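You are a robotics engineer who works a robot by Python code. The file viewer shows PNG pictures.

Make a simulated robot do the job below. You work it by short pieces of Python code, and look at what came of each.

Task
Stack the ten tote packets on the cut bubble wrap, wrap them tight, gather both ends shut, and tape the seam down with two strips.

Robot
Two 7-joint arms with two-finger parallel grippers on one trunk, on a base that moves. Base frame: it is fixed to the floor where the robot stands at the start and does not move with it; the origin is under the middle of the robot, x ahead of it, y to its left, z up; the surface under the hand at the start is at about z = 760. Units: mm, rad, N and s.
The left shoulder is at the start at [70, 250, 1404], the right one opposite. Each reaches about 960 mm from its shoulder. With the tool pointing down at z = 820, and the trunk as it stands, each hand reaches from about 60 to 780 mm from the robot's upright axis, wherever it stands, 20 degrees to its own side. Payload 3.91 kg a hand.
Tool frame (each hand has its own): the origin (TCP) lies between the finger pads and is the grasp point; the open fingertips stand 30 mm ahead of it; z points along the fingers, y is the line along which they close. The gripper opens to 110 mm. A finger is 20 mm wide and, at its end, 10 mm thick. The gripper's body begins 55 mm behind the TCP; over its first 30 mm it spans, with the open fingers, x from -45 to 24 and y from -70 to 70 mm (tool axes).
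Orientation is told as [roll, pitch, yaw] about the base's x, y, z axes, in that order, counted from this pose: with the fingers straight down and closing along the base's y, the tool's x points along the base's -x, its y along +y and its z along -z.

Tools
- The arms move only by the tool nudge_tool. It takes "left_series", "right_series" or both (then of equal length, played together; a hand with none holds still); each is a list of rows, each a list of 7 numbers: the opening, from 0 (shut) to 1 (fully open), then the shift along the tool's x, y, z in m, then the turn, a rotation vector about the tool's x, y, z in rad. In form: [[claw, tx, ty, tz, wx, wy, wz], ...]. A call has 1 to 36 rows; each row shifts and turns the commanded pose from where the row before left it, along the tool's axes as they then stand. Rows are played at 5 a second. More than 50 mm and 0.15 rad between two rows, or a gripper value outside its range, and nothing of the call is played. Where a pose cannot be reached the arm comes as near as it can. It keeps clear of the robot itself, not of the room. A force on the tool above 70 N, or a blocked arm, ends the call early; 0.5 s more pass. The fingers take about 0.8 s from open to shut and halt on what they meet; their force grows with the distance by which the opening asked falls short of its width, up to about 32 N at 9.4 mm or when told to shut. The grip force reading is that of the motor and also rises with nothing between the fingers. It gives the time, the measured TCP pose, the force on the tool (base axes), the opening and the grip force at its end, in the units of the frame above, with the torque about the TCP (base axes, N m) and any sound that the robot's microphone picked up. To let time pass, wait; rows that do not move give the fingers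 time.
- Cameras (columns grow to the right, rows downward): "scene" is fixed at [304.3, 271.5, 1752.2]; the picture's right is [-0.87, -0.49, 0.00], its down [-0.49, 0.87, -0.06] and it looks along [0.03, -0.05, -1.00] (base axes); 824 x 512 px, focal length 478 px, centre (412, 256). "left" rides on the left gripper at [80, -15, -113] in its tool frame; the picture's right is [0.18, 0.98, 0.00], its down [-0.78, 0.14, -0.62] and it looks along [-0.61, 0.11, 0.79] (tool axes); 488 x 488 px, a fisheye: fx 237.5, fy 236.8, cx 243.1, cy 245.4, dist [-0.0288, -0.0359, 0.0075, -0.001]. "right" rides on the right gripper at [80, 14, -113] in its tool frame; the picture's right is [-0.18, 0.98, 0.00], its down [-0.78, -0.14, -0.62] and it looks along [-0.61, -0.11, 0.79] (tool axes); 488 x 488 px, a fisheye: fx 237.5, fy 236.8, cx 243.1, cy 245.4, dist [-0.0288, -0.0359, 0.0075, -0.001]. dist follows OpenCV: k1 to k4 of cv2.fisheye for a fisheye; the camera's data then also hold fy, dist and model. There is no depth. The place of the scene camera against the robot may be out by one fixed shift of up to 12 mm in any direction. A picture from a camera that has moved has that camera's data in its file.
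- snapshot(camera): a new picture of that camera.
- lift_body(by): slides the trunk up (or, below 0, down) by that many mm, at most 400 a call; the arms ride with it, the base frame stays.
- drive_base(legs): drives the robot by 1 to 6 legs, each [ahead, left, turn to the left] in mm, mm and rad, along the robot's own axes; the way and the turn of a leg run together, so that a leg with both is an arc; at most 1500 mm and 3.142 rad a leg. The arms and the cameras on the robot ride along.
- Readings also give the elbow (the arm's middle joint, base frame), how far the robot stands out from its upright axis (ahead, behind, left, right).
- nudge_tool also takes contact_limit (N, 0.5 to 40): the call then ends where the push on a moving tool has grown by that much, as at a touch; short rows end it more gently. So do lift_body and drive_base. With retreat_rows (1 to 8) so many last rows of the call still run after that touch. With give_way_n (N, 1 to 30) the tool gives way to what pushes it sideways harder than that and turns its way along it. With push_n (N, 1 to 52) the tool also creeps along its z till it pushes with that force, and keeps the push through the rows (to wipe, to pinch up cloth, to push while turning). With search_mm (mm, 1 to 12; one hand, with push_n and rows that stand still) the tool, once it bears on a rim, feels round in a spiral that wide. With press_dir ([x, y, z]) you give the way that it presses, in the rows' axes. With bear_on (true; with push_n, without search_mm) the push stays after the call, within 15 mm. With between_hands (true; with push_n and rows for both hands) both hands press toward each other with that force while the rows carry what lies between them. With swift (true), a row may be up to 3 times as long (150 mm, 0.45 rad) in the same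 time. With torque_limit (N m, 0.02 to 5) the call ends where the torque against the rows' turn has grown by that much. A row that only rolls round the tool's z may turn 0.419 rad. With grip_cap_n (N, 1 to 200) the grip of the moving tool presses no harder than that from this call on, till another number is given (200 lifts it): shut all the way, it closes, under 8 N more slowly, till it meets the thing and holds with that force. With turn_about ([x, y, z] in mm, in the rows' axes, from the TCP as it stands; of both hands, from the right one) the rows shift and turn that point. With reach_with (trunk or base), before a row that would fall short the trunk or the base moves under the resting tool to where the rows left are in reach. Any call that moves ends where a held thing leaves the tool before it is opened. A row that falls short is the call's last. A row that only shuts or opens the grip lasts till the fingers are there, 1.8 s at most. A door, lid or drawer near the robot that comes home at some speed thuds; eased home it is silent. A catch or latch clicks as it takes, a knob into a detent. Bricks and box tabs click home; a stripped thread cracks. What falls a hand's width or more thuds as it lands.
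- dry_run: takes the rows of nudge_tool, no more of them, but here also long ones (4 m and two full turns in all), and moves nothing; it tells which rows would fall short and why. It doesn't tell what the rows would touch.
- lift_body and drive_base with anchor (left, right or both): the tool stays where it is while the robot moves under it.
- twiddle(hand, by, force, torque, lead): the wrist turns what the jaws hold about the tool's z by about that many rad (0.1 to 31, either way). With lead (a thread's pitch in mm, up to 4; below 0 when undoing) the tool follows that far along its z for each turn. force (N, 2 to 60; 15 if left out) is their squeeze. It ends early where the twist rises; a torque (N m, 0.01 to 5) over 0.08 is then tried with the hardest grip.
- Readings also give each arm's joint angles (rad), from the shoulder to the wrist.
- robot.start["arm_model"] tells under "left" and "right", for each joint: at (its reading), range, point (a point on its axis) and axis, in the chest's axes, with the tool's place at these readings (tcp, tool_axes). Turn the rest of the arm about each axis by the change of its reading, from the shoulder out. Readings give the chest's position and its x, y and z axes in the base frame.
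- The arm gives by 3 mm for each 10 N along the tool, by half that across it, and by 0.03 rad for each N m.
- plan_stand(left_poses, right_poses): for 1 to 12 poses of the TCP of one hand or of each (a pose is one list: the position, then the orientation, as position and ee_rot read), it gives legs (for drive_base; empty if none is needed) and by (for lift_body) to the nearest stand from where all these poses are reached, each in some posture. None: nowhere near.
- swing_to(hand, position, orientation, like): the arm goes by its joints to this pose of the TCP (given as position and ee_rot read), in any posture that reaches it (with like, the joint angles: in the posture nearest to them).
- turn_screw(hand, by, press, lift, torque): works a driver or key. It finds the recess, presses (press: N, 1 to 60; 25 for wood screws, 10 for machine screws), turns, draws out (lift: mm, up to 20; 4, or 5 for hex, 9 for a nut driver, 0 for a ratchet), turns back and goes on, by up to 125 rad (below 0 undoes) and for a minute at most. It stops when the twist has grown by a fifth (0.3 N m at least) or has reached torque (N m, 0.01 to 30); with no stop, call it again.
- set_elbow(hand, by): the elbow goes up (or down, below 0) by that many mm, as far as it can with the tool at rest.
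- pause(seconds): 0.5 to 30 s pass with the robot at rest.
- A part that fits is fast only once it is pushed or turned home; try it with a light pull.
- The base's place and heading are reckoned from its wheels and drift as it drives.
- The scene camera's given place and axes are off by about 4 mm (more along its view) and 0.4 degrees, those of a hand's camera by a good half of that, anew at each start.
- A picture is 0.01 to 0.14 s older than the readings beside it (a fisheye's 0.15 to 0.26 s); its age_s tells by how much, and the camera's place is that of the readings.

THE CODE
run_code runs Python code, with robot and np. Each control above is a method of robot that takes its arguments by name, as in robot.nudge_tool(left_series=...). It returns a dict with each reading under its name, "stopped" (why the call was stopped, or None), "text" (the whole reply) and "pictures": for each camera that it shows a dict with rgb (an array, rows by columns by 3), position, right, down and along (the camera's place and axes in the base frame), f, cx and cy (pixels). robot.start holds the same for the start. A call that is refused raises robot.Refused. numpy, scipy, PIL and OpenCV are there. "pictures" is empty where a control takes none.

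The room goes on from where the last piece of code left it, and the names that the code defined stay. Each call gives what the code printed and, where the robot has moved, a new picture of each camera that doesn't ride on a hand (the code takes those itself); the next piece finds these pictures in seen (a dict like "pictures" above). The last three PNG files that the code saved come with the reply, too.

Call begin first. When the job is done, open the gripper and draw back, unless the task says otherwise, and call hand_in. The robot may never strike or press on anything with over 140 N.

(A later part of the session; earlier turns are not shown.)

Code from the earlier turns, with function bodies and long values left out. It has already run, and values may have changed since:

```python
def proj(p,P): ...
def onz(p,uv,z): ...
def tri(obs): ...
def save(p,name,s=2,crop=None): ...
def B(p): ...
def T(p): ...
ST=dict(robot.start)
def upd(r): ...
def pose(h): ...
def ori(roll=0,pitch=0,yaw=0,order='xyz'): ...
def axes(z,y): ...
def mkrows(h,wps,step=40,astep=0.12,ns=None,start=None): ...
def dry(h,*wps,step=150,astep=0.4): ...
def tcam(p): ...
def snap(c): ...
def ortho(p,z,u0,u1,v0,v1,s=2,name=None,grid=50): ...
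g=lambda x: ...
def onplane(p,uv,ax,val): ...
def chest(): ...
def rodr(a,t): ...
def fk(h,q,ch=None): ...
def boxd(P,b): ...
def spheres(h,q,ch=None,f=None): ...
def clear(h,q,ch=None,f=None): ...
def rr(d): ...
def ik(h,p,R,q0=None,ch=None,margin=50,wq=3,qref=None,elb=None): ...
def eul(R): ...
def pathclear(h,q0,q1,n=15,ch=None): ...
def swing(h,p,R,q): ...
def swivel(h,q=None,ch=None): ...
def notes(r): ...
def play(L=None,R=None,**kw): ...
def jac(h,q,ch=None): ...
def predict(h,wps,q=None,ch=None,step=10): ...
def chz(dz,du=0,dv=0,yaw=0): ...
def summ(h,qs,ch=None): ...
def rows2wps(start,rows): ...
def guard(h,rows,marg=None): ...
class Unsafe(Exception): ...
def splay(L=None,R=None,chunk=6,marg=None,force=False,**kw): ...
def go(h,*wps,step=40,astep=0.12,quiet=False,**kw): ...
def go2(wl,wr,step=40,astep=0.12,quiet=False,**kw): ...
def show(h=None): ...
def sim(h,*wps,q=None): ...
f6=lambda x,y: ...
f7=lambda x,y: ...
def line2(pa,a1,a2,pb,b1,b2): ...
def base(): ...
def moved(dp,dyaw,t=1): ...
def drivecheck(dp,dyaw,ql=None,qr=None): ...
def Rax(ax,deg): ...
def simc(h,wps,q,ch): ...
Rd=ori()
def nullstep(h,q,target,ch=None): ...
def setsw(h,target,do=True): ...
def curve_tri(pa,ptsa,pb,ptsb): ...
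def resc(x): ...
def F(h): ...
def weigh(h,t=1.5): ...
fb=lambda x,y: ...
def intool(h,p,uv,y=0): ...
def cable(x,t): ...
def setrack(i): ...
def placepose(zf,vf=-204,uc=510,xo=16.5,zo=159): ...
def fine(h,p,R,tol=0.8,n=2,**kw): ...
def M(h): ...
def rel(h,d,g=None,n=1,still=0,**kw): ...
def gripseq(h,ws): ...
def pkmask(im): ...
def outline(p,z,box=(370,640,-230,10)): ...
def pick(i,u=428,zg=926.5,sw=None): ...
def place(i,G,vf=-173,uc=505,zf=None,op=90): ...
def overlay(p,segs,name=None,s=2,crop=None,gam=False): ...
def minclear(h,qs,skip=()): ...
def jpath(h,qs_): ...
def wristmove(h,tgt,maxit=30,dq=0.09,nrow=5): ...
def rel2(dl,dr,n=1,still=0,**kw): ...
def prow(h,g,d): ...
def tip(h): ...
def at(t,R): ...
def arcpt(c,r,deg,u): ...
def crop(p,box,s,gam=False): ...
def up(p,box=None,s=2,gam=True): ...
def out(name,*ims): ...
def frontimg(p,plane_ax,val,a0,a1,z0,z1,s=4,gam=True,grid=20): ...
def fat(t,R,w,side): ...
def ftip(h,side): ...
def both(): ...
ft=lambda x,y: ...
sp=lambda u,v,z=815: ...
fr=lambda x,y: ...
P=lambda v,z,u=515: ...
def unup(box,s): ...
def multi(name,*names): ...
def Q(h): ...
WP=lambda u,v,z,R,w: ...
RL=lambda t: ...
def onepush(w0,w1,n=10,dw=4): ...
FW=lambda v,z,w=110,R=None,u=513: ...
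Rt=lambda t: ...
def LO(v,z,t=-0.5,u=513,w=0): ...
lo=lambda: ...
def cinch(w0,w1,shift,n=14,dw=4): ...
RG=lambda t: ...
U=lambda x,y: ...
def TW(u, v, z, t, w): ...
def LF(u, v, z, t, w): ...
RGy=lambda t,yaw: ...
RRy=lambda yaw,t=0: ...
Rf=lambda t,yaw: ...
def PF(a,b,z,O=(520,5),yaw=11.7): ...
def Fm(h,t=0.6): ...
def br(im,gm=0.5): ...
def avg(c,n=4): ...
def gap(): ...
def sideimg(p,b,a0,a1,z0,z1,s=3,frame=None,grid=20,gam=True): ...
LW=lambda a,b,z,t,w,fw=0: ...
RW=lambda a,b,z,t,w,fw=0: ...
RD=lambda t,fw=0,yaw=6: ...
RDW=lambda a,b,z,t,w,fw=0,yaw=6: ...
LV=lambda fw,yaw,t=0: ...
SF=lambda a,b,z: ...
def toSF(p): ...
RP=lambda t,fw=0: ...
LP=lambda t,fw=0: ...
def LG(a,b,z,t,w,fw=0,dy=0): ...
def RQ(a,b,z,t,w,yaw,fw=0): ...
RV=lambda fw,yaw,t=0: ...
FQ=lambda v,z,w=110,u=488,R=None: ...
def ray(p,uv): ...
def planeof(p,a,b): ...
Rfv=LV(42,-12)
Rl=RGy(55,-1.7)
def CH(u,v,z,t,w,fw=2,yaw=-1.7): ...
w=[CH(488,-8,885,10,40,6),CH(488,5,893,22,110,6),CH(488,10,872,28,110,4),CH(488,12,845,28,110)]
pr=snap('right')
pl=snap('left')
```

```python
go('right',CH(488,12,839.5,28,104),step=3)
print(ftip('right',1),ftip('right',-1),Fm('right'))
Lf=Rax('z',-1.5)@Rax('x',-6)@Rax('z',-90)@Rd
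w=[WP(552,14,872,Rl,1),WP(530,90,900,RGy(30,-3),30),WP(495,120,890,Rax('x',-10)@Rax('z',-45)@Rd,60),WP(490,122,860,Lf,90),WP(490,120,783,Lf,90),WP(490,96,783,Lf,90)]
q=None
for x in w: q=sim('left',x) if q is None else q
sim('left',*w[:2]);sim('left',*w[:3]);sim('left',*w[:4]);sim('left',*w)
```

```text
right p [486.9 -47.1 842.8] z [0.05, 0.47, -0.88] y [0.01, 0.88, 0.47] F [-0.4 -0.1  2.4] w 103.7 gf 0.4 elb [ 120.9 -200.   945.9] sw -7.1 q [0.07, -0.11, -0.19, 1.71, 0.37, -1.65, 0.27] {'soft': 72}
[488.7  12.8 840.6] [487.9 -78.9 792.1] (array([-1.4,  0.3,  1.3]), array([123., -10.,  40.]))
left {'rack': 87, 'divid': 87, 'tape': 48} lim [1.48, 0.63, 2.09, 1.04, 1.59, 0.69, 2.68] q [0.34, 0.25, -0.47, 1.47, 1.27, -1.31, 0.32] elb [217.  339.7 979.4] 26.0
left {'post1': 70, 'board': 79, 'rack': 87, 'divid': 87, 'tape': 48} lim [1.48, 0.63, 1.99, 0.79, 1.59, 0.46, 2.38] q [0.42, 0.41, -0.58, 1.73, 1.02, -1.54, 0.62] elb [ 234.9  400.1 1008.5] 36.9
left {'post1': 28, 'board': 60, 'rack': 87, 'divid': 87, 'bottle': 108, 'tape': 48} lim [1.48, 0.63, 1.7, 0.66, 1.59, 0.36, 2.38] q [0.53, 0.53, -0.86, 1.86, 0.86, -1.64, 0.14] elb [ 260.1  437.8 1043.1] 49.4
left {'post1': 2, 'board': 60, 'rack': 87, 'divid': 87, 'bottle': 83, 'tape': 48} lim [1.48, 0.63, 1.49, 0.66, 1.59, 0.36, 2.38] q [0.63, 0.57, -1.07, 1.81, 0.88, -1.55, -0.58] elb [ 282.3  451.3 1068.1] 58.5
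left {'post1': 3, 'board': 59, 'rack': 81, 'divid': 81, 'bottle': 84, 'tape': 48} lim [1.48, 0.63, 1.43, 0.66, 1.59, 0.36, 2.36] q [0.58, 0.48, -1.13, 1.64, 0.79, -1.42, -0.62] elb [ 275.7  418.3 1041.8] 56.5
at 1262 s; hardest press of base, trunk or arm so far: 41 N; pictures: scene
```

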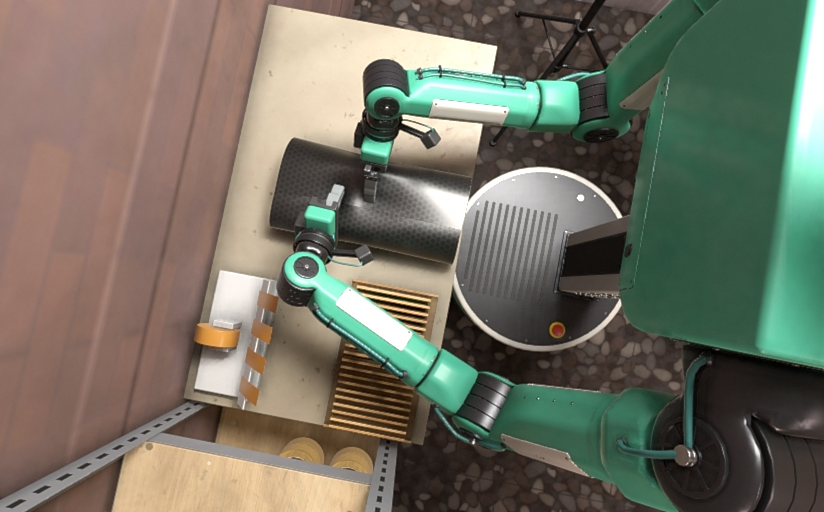

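```python
go('left',w[0],WP(530,70,895,RGy(35,-3),30))
setsw('left',8)
show('left')
sim('left',*w[2:3]);sim('left',*w[2:4]);sim('left',*w[2:])
print(Fm('right'))
```

```text
left p [531.1  86.5 921.6] z [-0.03, -0.57, -0.82] y [0.04, 0.82, -0.57] F [-0.6  0.3 -0.2] w 29.8 gf 0.0 elb [229.2 389.3 999.4] sw 34.9 q [0.39, 0.39, -0.56, 1.71, 1.05, -1.49, 0.6] {'tape': 75}
left swivel 9.5 dz -41.0
left p [530.5  86.3 921.7] z [-0.03, -0.57, -0.82] y [0.04, 0.82, -0.57] F [-0.1  0.3  0.6] w 29.8 gf 0.0 elb [193.4 281.3 959.4] sw 9.5 q [0.26, 0.09, -0.23, 1.71, 0.76, -1.77, 0.39] {'tape': 76}
left {'post1': 107, 'board': 109, 'rack': 112, 'divid': 112, 'tape': 76} lim [1.42, 0.49, 2.0, 0.66, 2.1, 0.17, 2.62] q [0.34, 0.33, -0.56, 1.86, 0.63, -1.84, -0.07] elb [213.9 367.4 986.1] 29.6
left {'post1': 61, 'board': 73, 'rack': 112, 'divid': 112, 'tape': 76} lim [1.42, 0.49, 1.77, 0.66, 2.1, 0.17, 2.26] q [0.44, 0.45, -0.79, 1.81, 0.71, -1.71, -0.74] elb [ 238.8  409.2 1014.7] 42.5
left {'post1': 63, 'board': 75, 'rack': 81, 'divid': 81, 'tape': 76} lim [1.42, 0.49, 1.71, 0.66, 2.1, 0.17, 2.2] q [0.4, 0.37, -0.86, 1.64, 0.62, -1.55, -0.78] elb [229.2 381.7 997.9] 40.7
(array([0.1, 0.8, 2.2]), array([111., -16.,  20.]))
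at 1266 s; hardest press of base, trunk or arm so far: 41 N; pictures: scene
```

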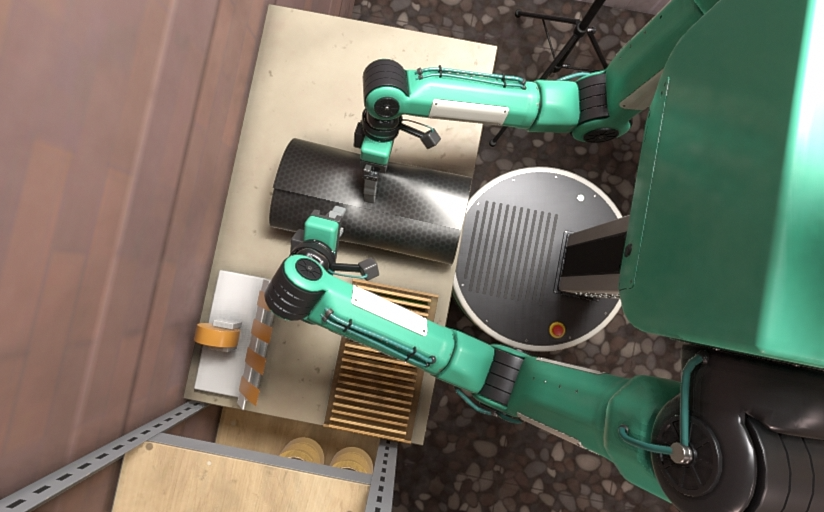

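```python
go('left',w[2]);go('left',w[3]);setsw('left',30);go('left',w[4])
ps=snap('scene');pl=snap('left')
out('b.png',up(pl))
out('c.png',ortho(ps,800,280,700,-160,140,2))
```

```text
left p [491.9 125.9 918.7] z [0.0, -0.17, -0.99] y [0.7, 0.7, -0.12] F [-0.7 -0.5 -0.6] w 59.9 gf 0.1 elb [210.3 368.9 987.4] sw 30.1 q [0.34, 0.34, -0.57, 1.87, 0.63, -1.84, -0.06] {}
left p [491.7 125.1 889.6] z [-0.0, -0.11, -0.99] y [1.0, -0.03, 0.0] F [-0.2  0.1  0.5] w 90.1 gf 0.1 elb [ 243.   413.3 1016.4] sw 43.3 q [0.45, 0.45, -0.81, 1.82, 0.72, -1.7, -0.74] {'post1': 58, 'board': 71}
left swivel 29.7 dz -33.7
left p [490.5 125.1 813. ] z [-0.01, -0.11, -0.99] y [1.0, -0.02, -0.0] F [-0.4  0.3  1.1] w 90.1 gf 0.1 elb [193.6 363.4 975.5] sw 30.6 q [0.28, 0.31, -0.65, 1.66, 0.51, -1.63, -0.93] {}
at 1272 s; hardest press of base, trunk or arm so far: 41 N; pictures: scene, b.png, c.png
```

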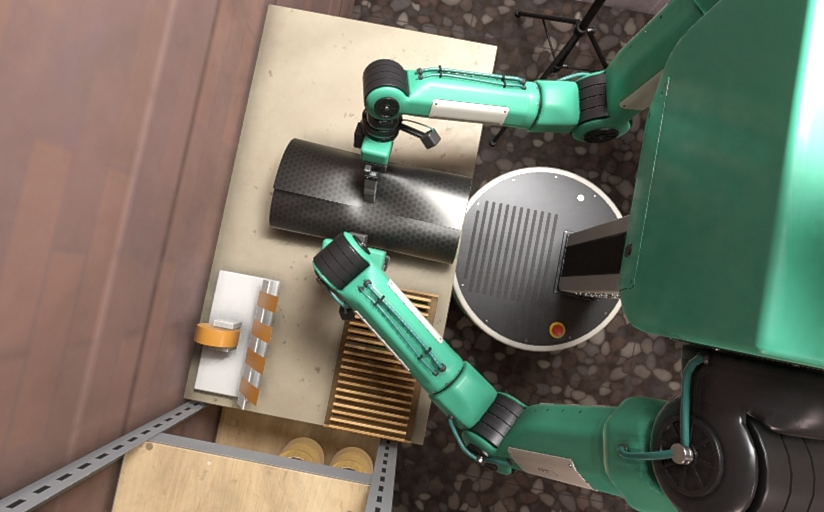

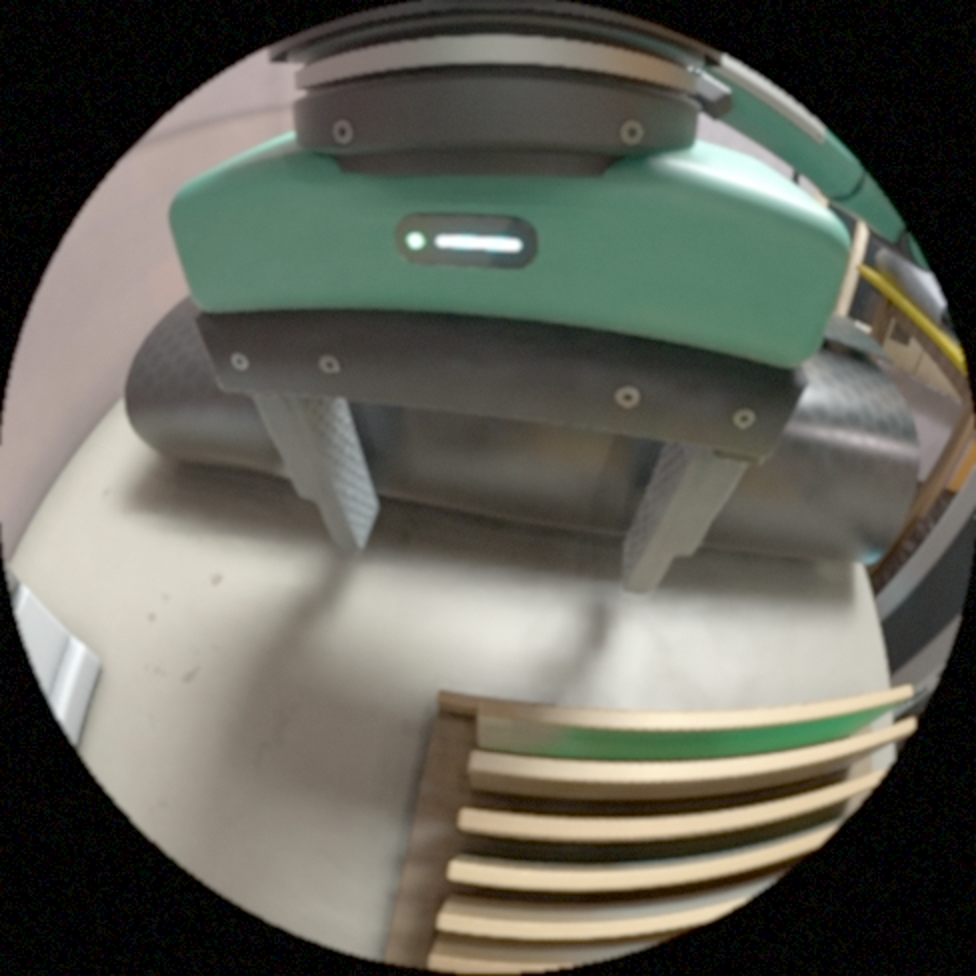

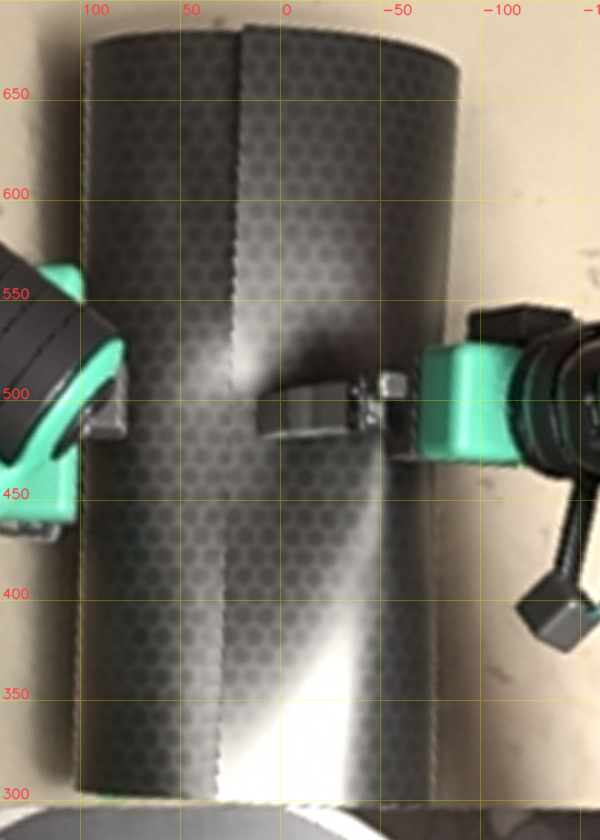

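```python
go('right',CH(488,13,847,28,104),step=4,quiet=True)
go2([WP(490,106,783,Lf,90)],[CH(488,13,847,28,98)],step=4,quiet=True)
go2([WP(490,101,783,Lf,90)],[CH(488,14,847,28,92)],step=2,quiet=True)
go2([WP(490,97,783,Lf,90)],[CH(488,15,847,28,87)],step=2,quiet=True)
print(ftip('right',1),ftip('right',-1),Fm('right'),tip('left'),Fm('left'))
ps=snap('scene');pl=snap('left');pr=snap('right')
out('a.png',up(pr))
out('c.png',ortho(ps,800,280,700,-160,140,2))
```

```text
[488.2  16.2 845.7] [487.4 -60.2 804.8] (array([ 0.5, -0.8, -0.4]), array([-51.,   6.,  10.])) [489.2  94.9 782.9] (array([0.3, 0.4, 1.5]), array([ 6., 51., 10.]))
at 1280 s; hardest press of base, trunk or arm so far: 41 N; pictures: scene, a.png, c.png
```

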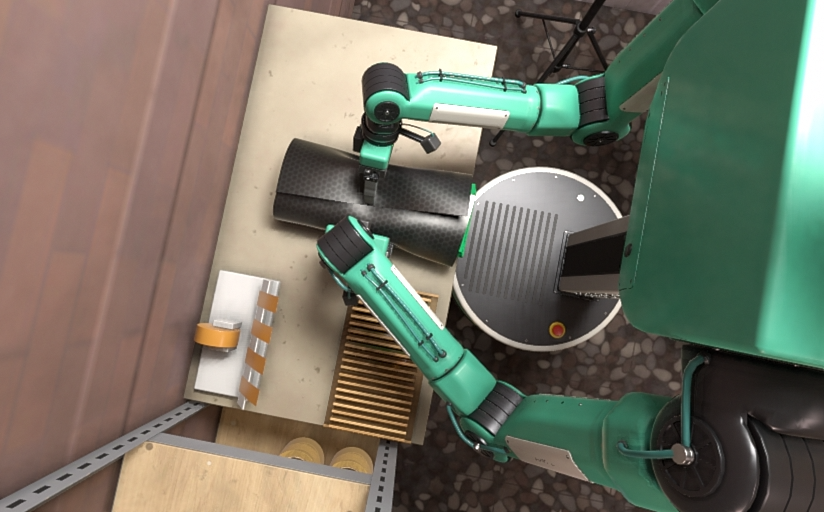

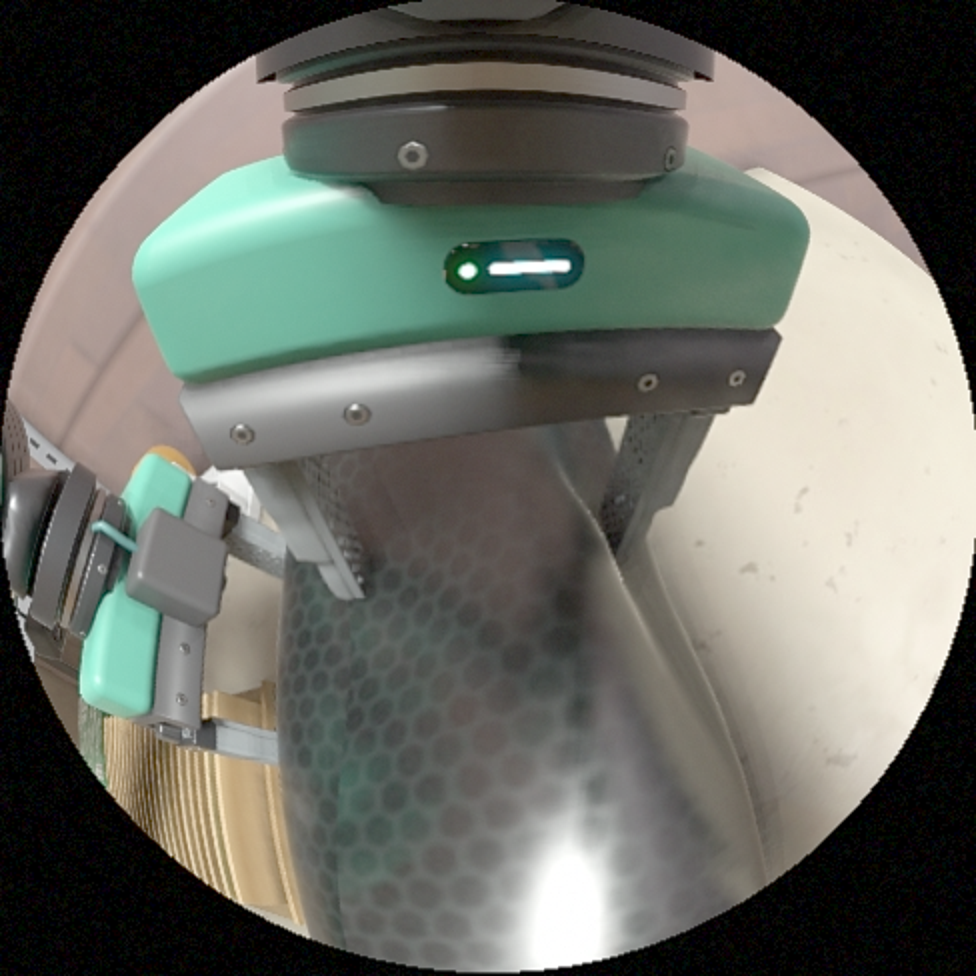

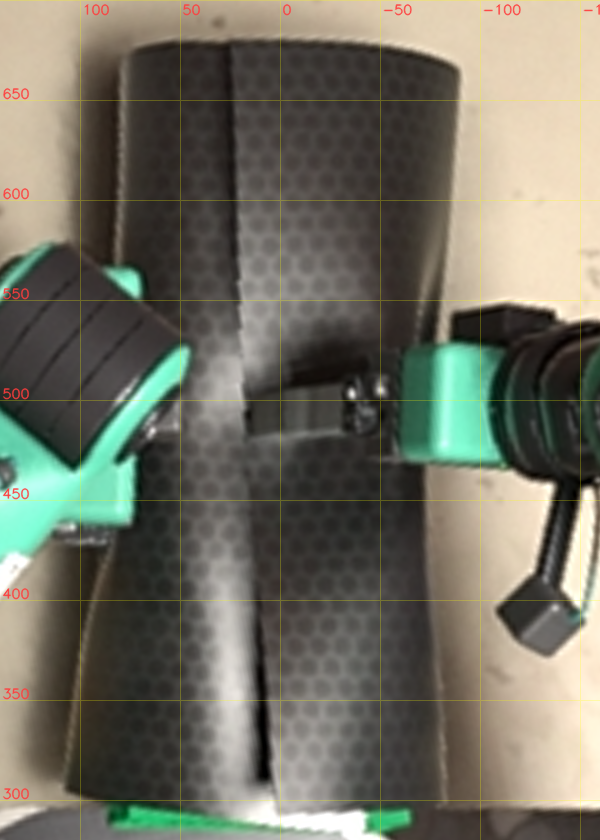

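```python
go2([WP(490,122,783,Lf,90)],[CH(488,10,844,28,110)],step=15,quiet=True)
print(ftip('right',1),ftip('right',-1),Fm('right'),tip('left'),Fm('left'))
ps=snap('scene');pl=snap('left');pr=snap('right')
out('a.png',up(pr))
out('b.png',up(pl))
out('c.png',ortho(ps,800,230,700,-160,140,2))
```

```text
[488.1   9.6 842.7] [487.1 -87.3 791. ] (array([ 0.9,  0.3, -0.3]), array([-57.,  51.,   0.])) [490.8 124.1 782.8] (array([1.2, 0. , 0.4]), array([ 6., 19., 10.]))
at 1282 s; hardest press of base, trunk or arm so far: 41 N; pictures: scene, a.png, b.png, c.png
```

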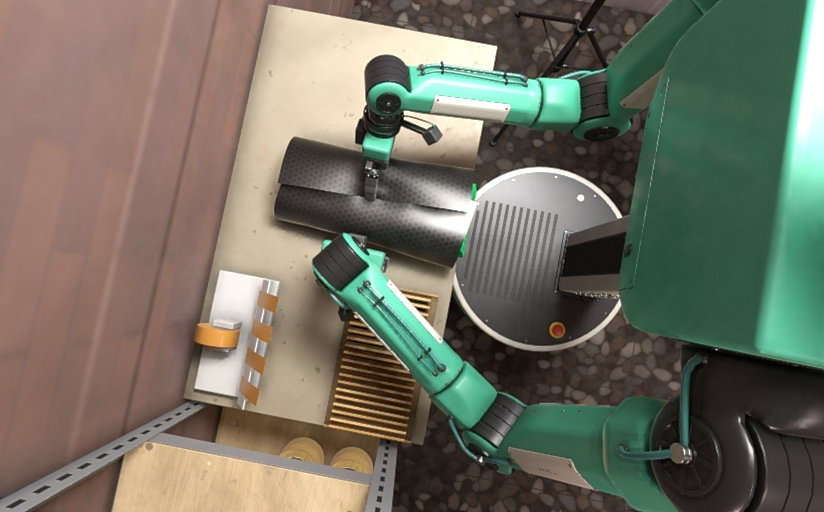

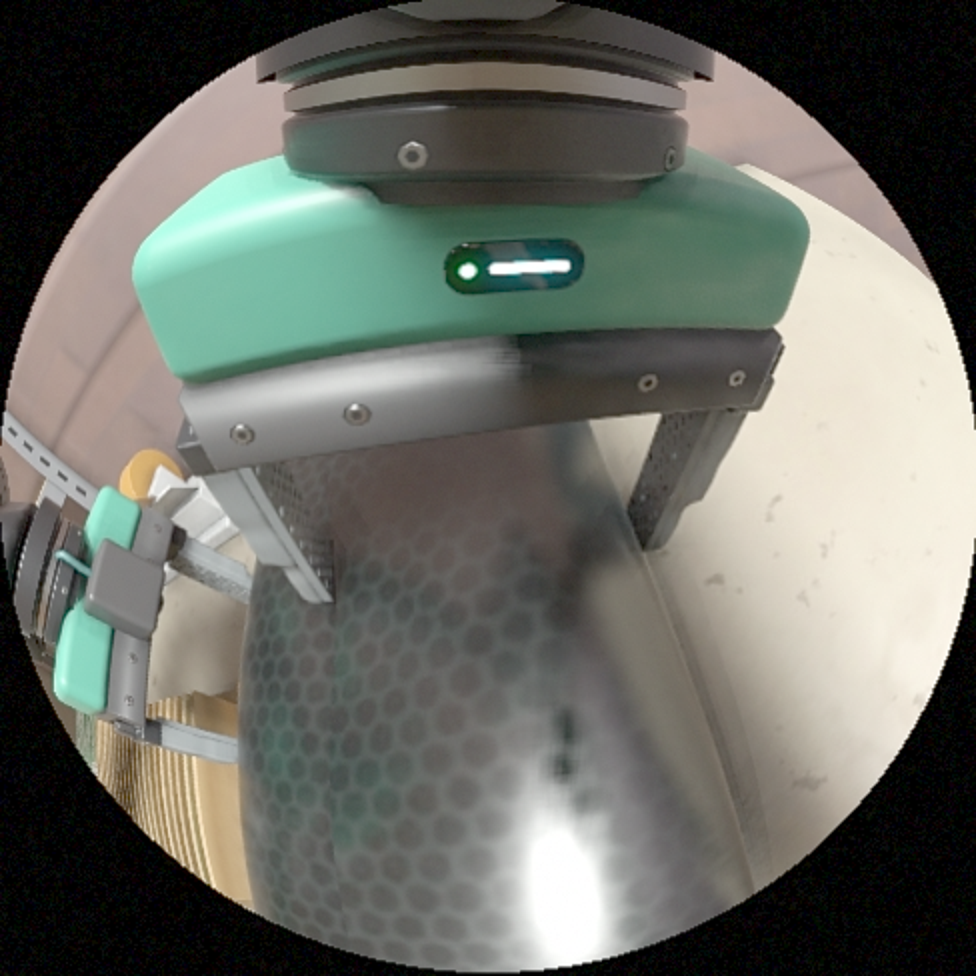

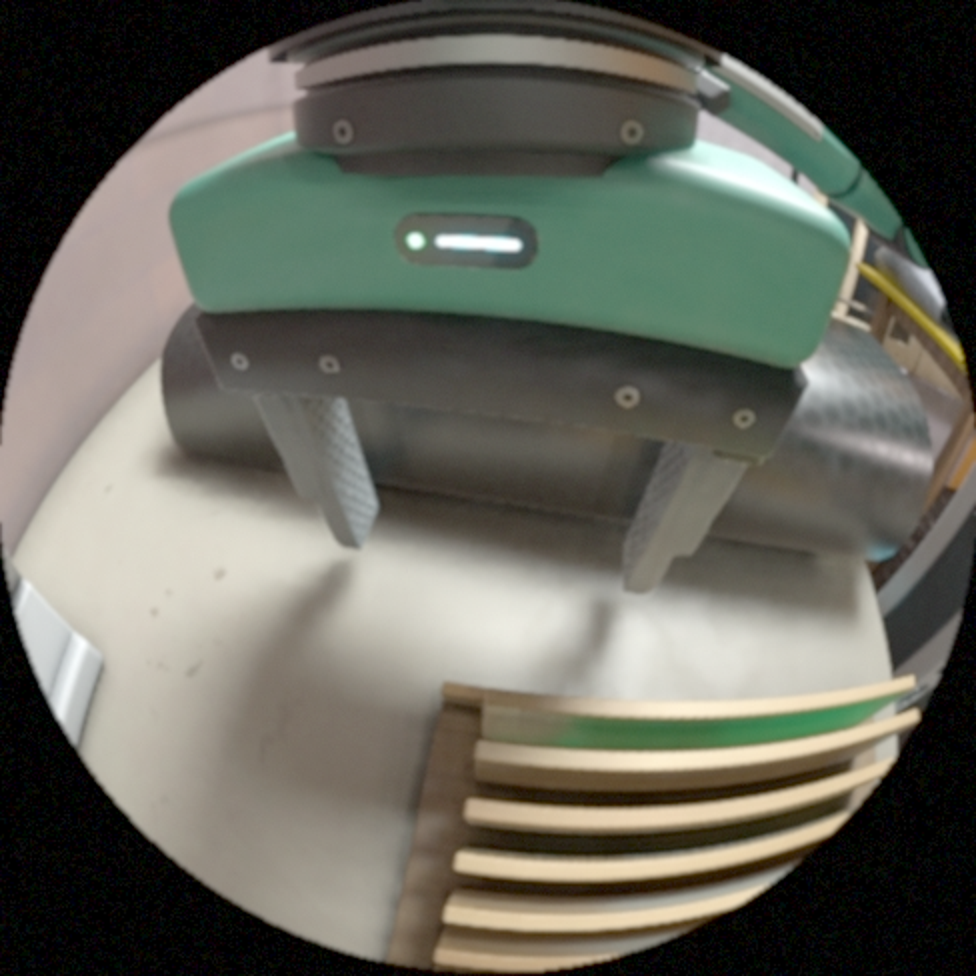

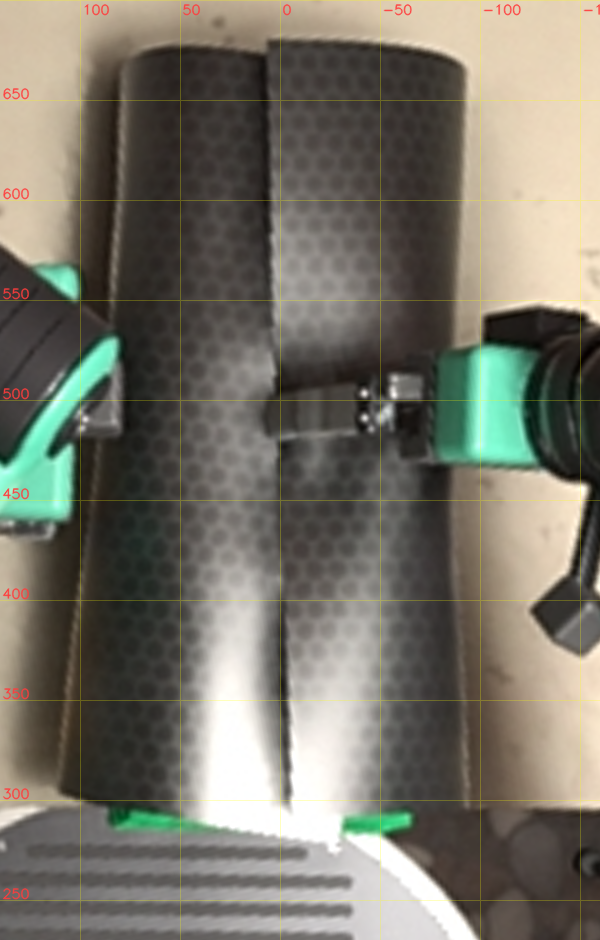

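```python
w=[WP(490,135,783,Lf,90),WP(488,135,875,Lf,90),WP(440,135,905,Rax('x',-10)@Rax('z',-45)@Rd,60),WP(380,130,925,LV(15,-5,12),30),WP(280,80,915,LV(35,-10,5),80),WP(235,10,860,Rfv,110),WP(230,0,825,LV(48,-12),110)]
sim('left',*w)
for x in w[:4]: go('left',x,quiet=True)
show('left')
sim('left',*w[4:])
```

```text
left {'post1': 111, 'board': 113, 'rack': 82, 'divid': 82, 'tape': 80} lim [0.33, 0.44, 1.83, 0.04, 1.87, -0.0, 2.04] q [-0.82, 0.05, -0.7, 2.08, -0.99, -0.66, 0.72] elb [-214.5  255.8 1057. ] -62.2
Traceback (most recent call last):
  File "code293", line 3, in <module>
    for x in w[:4]: go('left',x,quiet=True)
                    ~~^^^^^^^^^^^^^^^^^^^^^
  File "code17", line 39, in go
    r=splay(L=rows,**kw) if h=='left' else splay(R=rows,**kw)
      ~~~~~^^^^^^^^^^^^^
  File "code17", line 32, in splay
    if bad: raise Unsafe(f'{h} at row {i}/{n}: {bad}')
            ^^^^^^^^^^^^^^^^^^^^^^^^^^^^^^^^^^^^^^^^^^
Unsafe: left at row 0/7: {'lim': [1.3, 0.59, 1.98, 0.47, 2.29, -0.0, 2.12]}
at 1284 s; hardest press of base, trunk or arm so far: 41 N; pictures: scene
```

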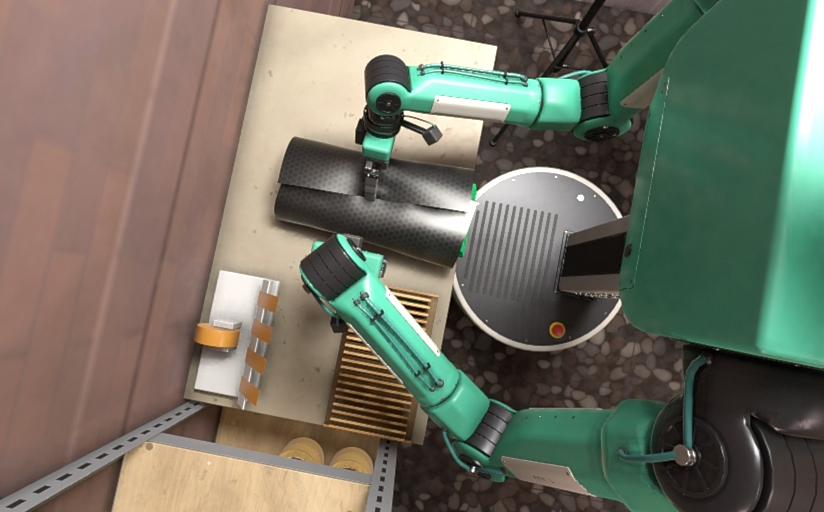

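```python
w=[WP(470,135,885,Rax('y',-10)@Rax('x',-18)@Rax('z',-50)@Rd,60),WP(410,130,900,LV(18,-5,20),30)]
sim('left',*w)
for x in w: go('left',x)
setsw('left',38)
w=[WP(300,90,905,LV(35,-10,5),80),WP(240,15,865,Rfv,110),WP(235,5,828,LV(46,-12),110)]
sim('left',*w)
```

```text
left {'post1': 112, 'board': 114, 'tape': 111} lim [0.98, 0.42, 1.98, 0.28, 2.29, 0.15, 2.12] q [-0.17, 0.02, -0.13, 2.23, 0.34, -1.72, 0.09] elb [ 18.5 252.9 942.4] -0.3
left p [463.9 143.3 912.3] z [0.16, -0.3, -0.94] y [0.79, 0.61, -0.07] F [ 1.3 -0.   0.6] w 59.8 gf 0.0 elb [117.7 340.1 952.2] sw 17.4 q [0.08, 0.24, -0.32, 2.03, 0.49, -1.73, -0.41] {}
left p [402.6 141.  927.6] z [0.27, -0.37, -0.89] y [0.19, 0.92, -0.33] F [ 0.7 -1.1 -0.2] w 30.1 gf 0.0 elb [ 15.1 258.  944.2] sw -0.2 q [-0.18, 0.02, -0.13, 2.24, 0.34, -1.71, 0.09] {}
left swivel 37.9 dz 53.7
left {} lim [0.72, 0.75, 1.48, 0.07, 1.97, 0.58, 1.97] q [-0.44, 0.35, -1.08, 2.11, -0.89, -1.12, 1.03] elb [-85.  369.5 989.1] -26.5
at 1291 s; hardest press of base, trunk or arm so far: 41 N; pictures: scene
```

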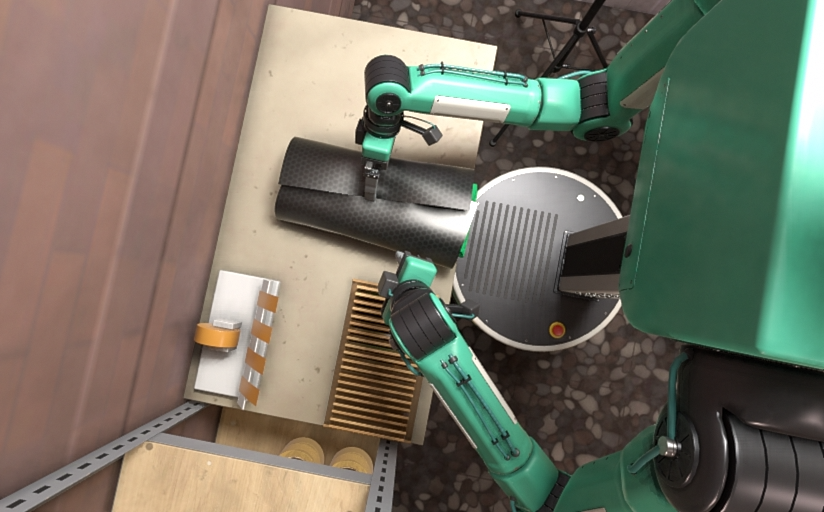

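```python
go('left',w[0]);
pl0=avg('left',2)
go('left',w[1]);go('left',w[2])
pl=avg('left',2)
out('a.png',br(up(pl0),0.8))
out('b.png',br(up(pl),0.8))
out('c.png',br(frontimg(pl,0,295,-120,130,745,885,4),0.8))
```

```text
left p [283.   94.9 931.2] z [0.55, -0.18, -0.82] y [0.22, 0.97, -0.07] F [ 0.2 -0.2 -0.9] w 80.1 gf 0.1 elb [-22.  424.5 990.3] sw 7.6 q [-0.3, 0.49, -0.86, 2.45, -0.3, -1.39, 0.76] {}
left p [220.4  20.  887.9] z [0.65, -0.14, -0.75] y [0.21, 0.98, 0.0] F [ 0.2 -0.5 -0.6] w 110.3 gf 0.1 elb [-82.1 366.8 988.1] sw -23.5 q [-0.43, 0.34, -1.08, 2.24, -0.78, -1.25, 0.9] {}
left p [214.2  11.1 847.8] z [0.7, -0.15, -0.7] y [0.21, 0.98, -0.0] F [-0.9  0.6  0.1] w 110.3 gf 0.1 elb [-82.5 370.8 987.1] sw -26.7 q [-0.43, 0.35, -1.1, 2.1, -0.9, -1.13, 1.05] {}
at 1297 s; hardest press of base, trunk or arm so far: 41 N; pictures: scene, a.png, b.png, c.png
```

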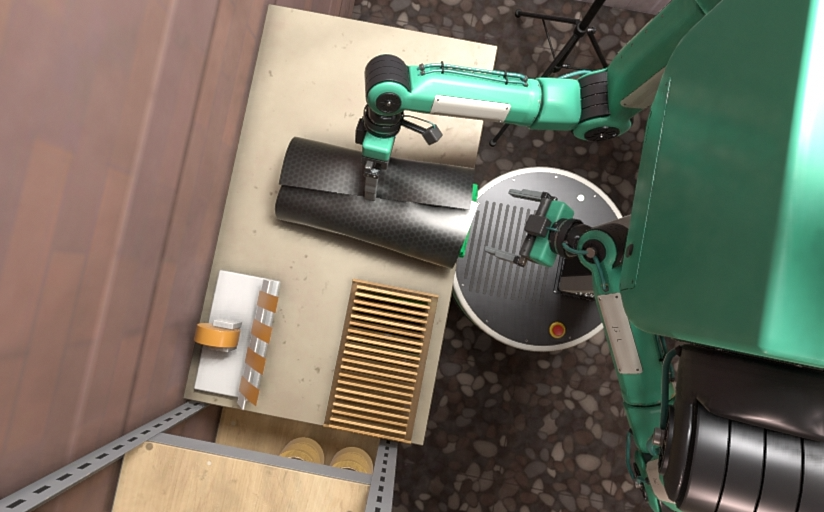

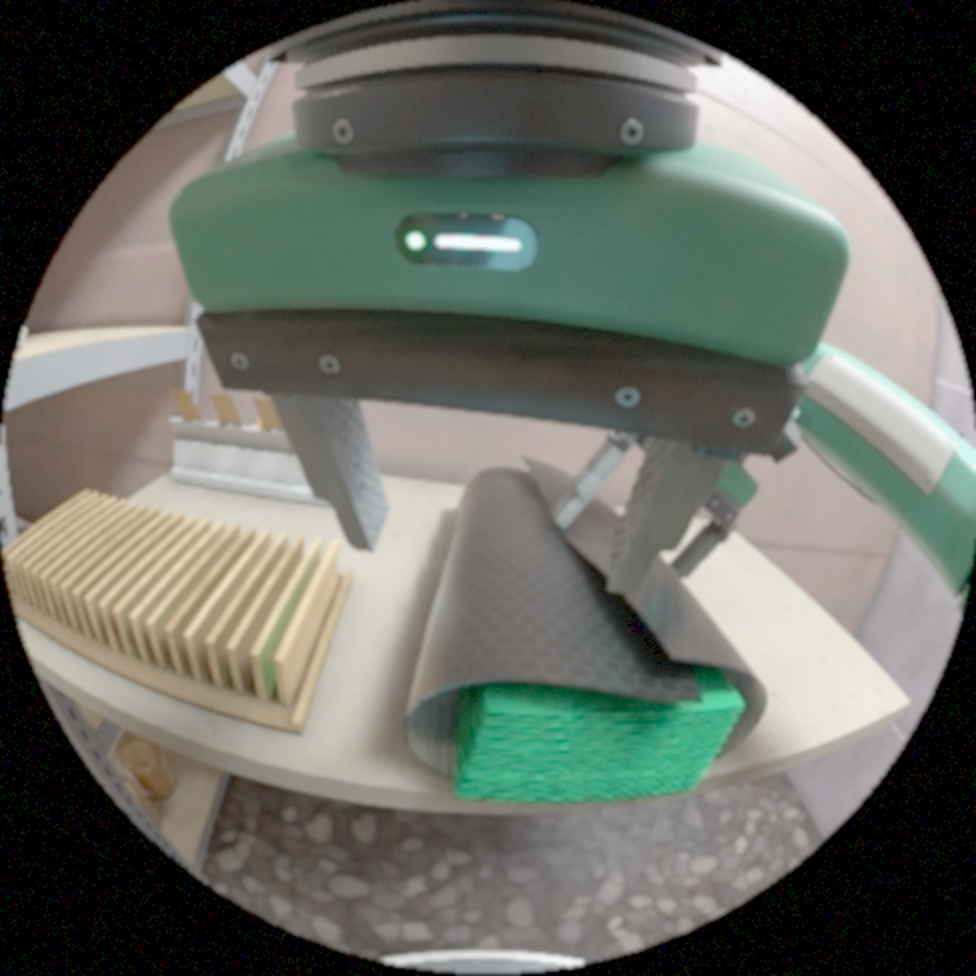

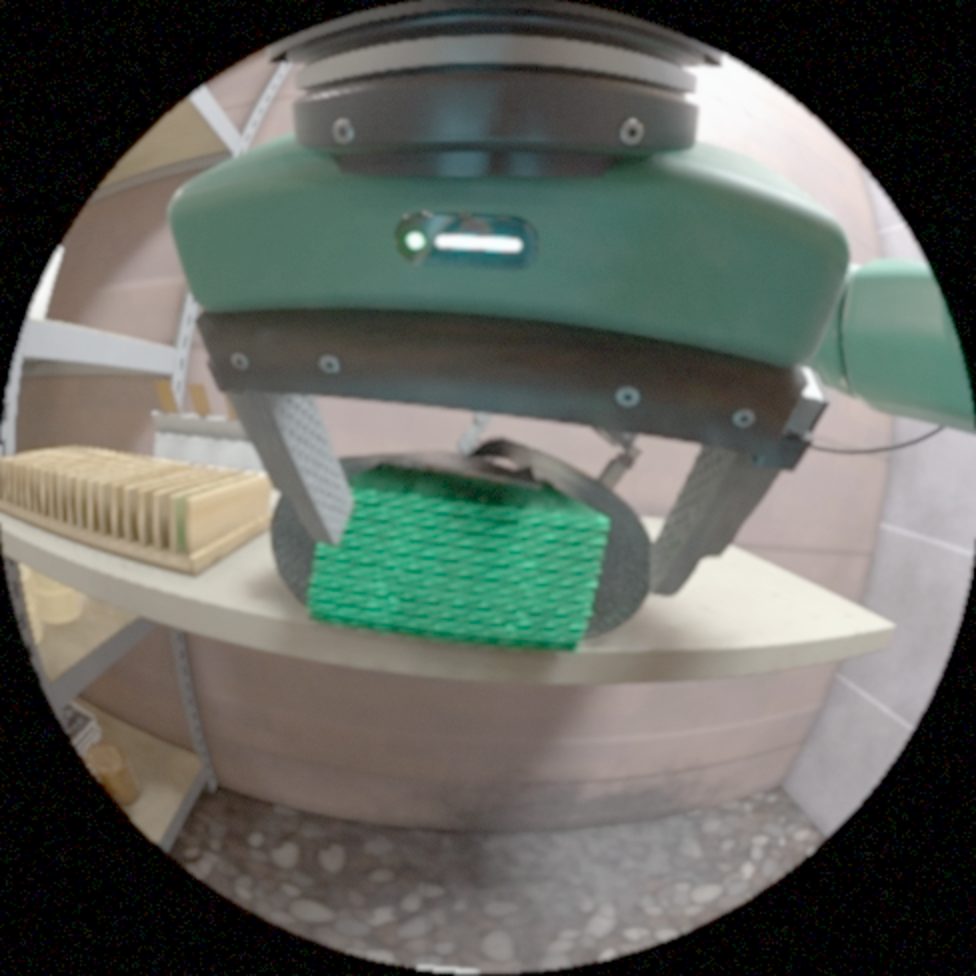

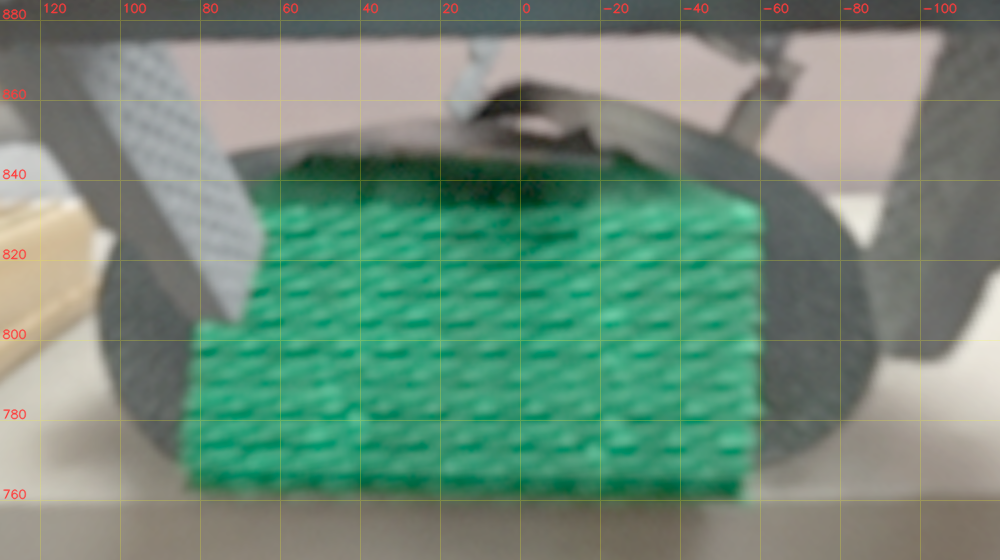

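```python
Rt1=LV(30,-5)
w=[WP(250,15,880,LV(40,-10),20),WP(325,22,880,Rt1,1),WP(325,22,862,Rt1,1)]
sim('left',*w)
for x in w: go('left',x,quiet=True)
r=rel('left',(0,0,-26),n=13,contact_limit=3.5)
print(tip('left'),Fm('left'),ST['time'] if 'time' in ST else '')
pl=snap('left');ps=snap('scene')
out('a.png',br(up(pl),0.8))
out('c.png',ortho(ps,831,230,700,-160,140,2))
```

```text
left {} lim [0.72, 0.56, 1.47, 0.24, 1.96, 0.45, 1.95] q [-0.25, 0.17, -0.87, 2.19, -0.44, -1.51, 0.71] elb [-19.3 300.3 952. ] -7.1
NOTE: ["stopped in row 12 (left hand): the force on the tool changed by as much as was asked; the commanded pose now lies on the row's line, as far along as the tool got"]
[327.2  21.8 841.1] (array([-0.8,  0.6,  1. ]), array([ -6., -51.,  60.]))
at 1303 s; hardest press of base, trunk or arm so far: 41 N; pictures: scene, a.png, c.png
```

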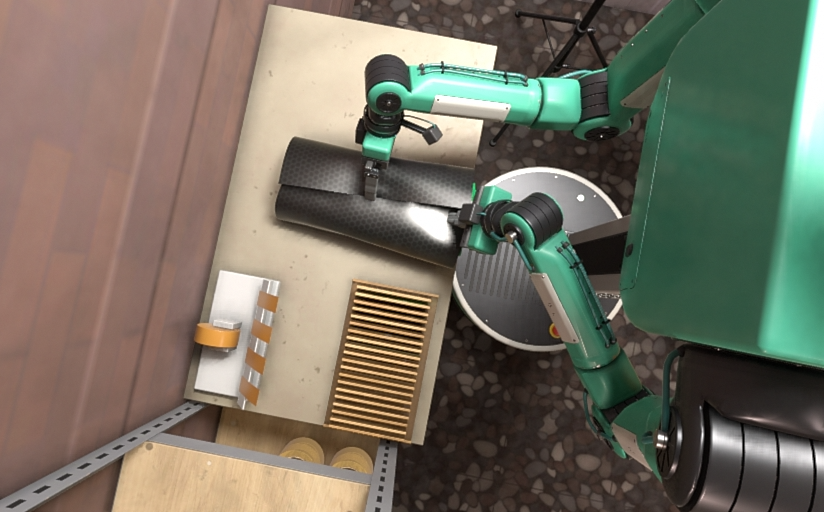

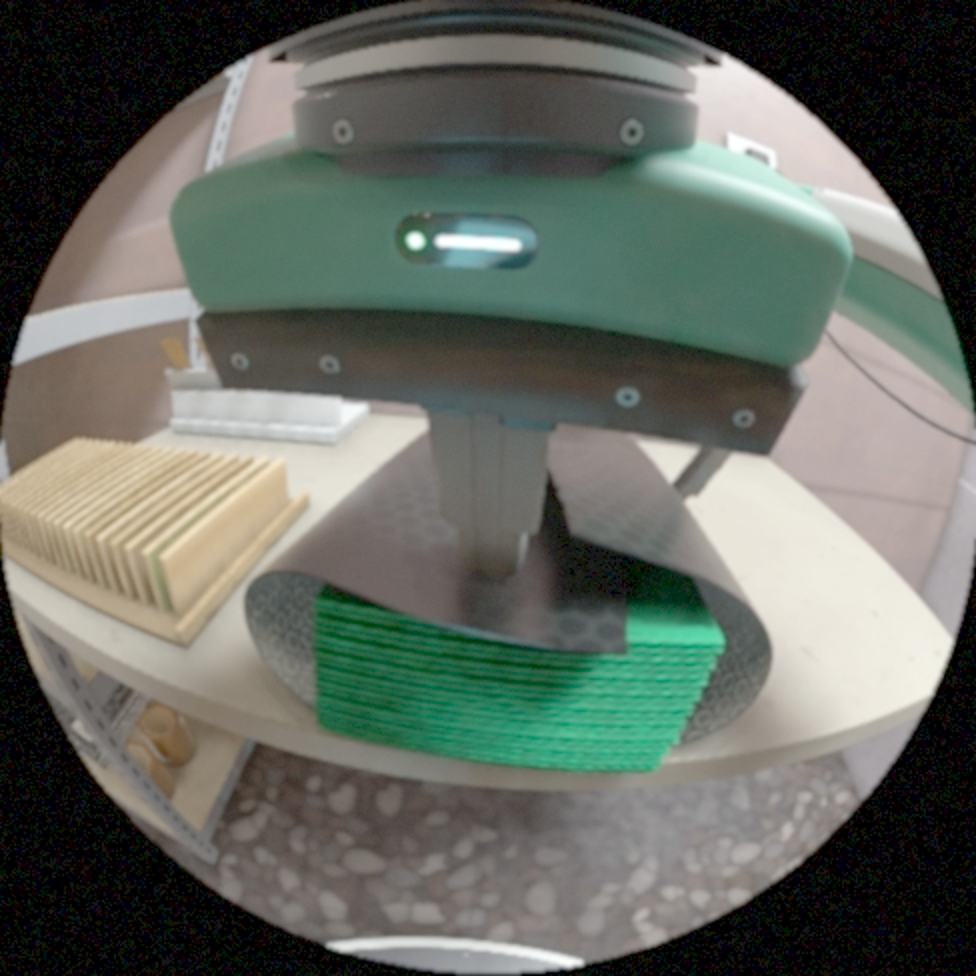

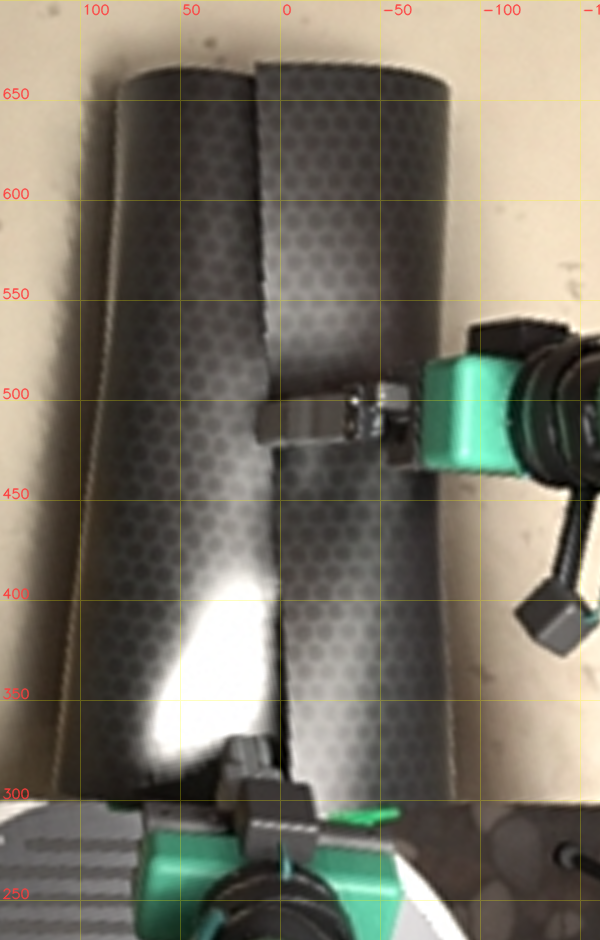

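```python
rel('left',(0,0,-2),n=1,still=2)
ims=[]
for k in range(3):
    pl=snap('left');ims.append(br(up(pl),0.8)[520:820,500:820]);print(tip('left'),Fm('left'))
    notes(upd(robot.pause(seconds=2)))
out('a.png',*ims)
```

```text
[328.8  21.8 841.5] (array([ 0.4, -0.6,  3.5]), array([ 32.,  -0., -40.]))
[327.9  21.7 838.8] (array([ 0.1, -1.1,  0. ]), array([ 32., -32.,  20.]))
[327.9  21.7 838.8] (array([-0.3,  0.6,  0.7]), array([ 16., -16.,   0.]))
at 1314 s; hardest press of base, trunk or arm so far: 41 N; pictures: scene, a.png
```

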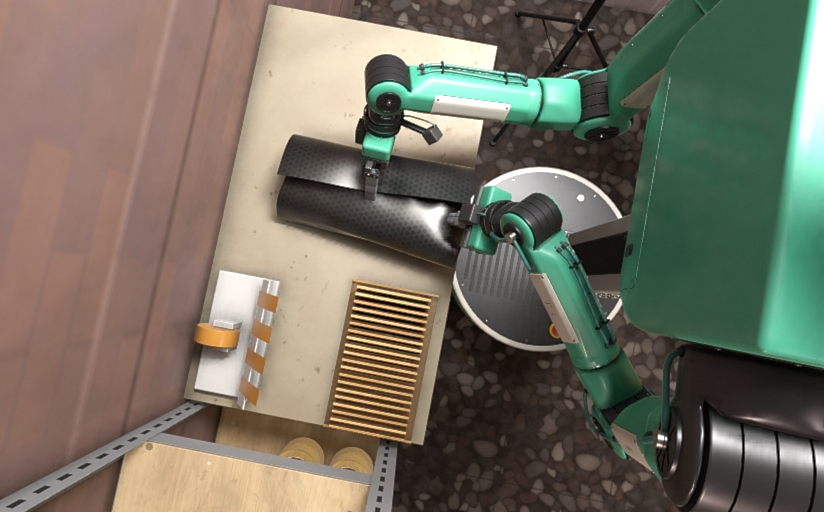

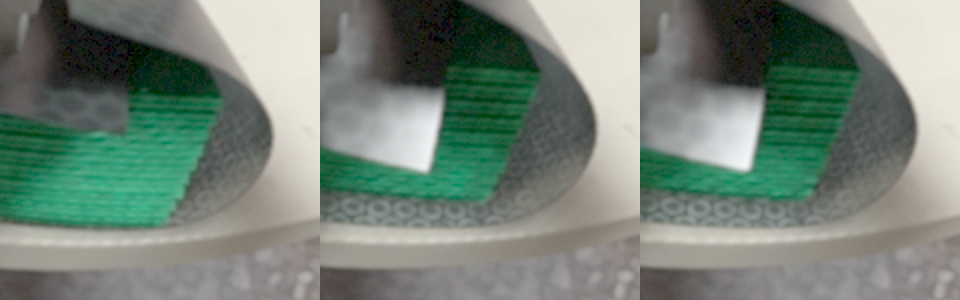

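```python
pl=avg('left',2);pr=snap('right')
print(onz(pl,U(668,718),763),onz(pl,U(718,590),831))
out('a.png',br(up(pl),0.7))
out('b.png',br(ortho(pl,763,270,400,-110,130,4,grid=20),0.6))
out('c.png',up(pr))
```

```text
[320.7 -64.8 763. ] [327.1 -65.6 831. ]
at 1314 s; hardest press of base, trunk or arm so far: 41 N; pictures: a.png, b.png, c.png
```

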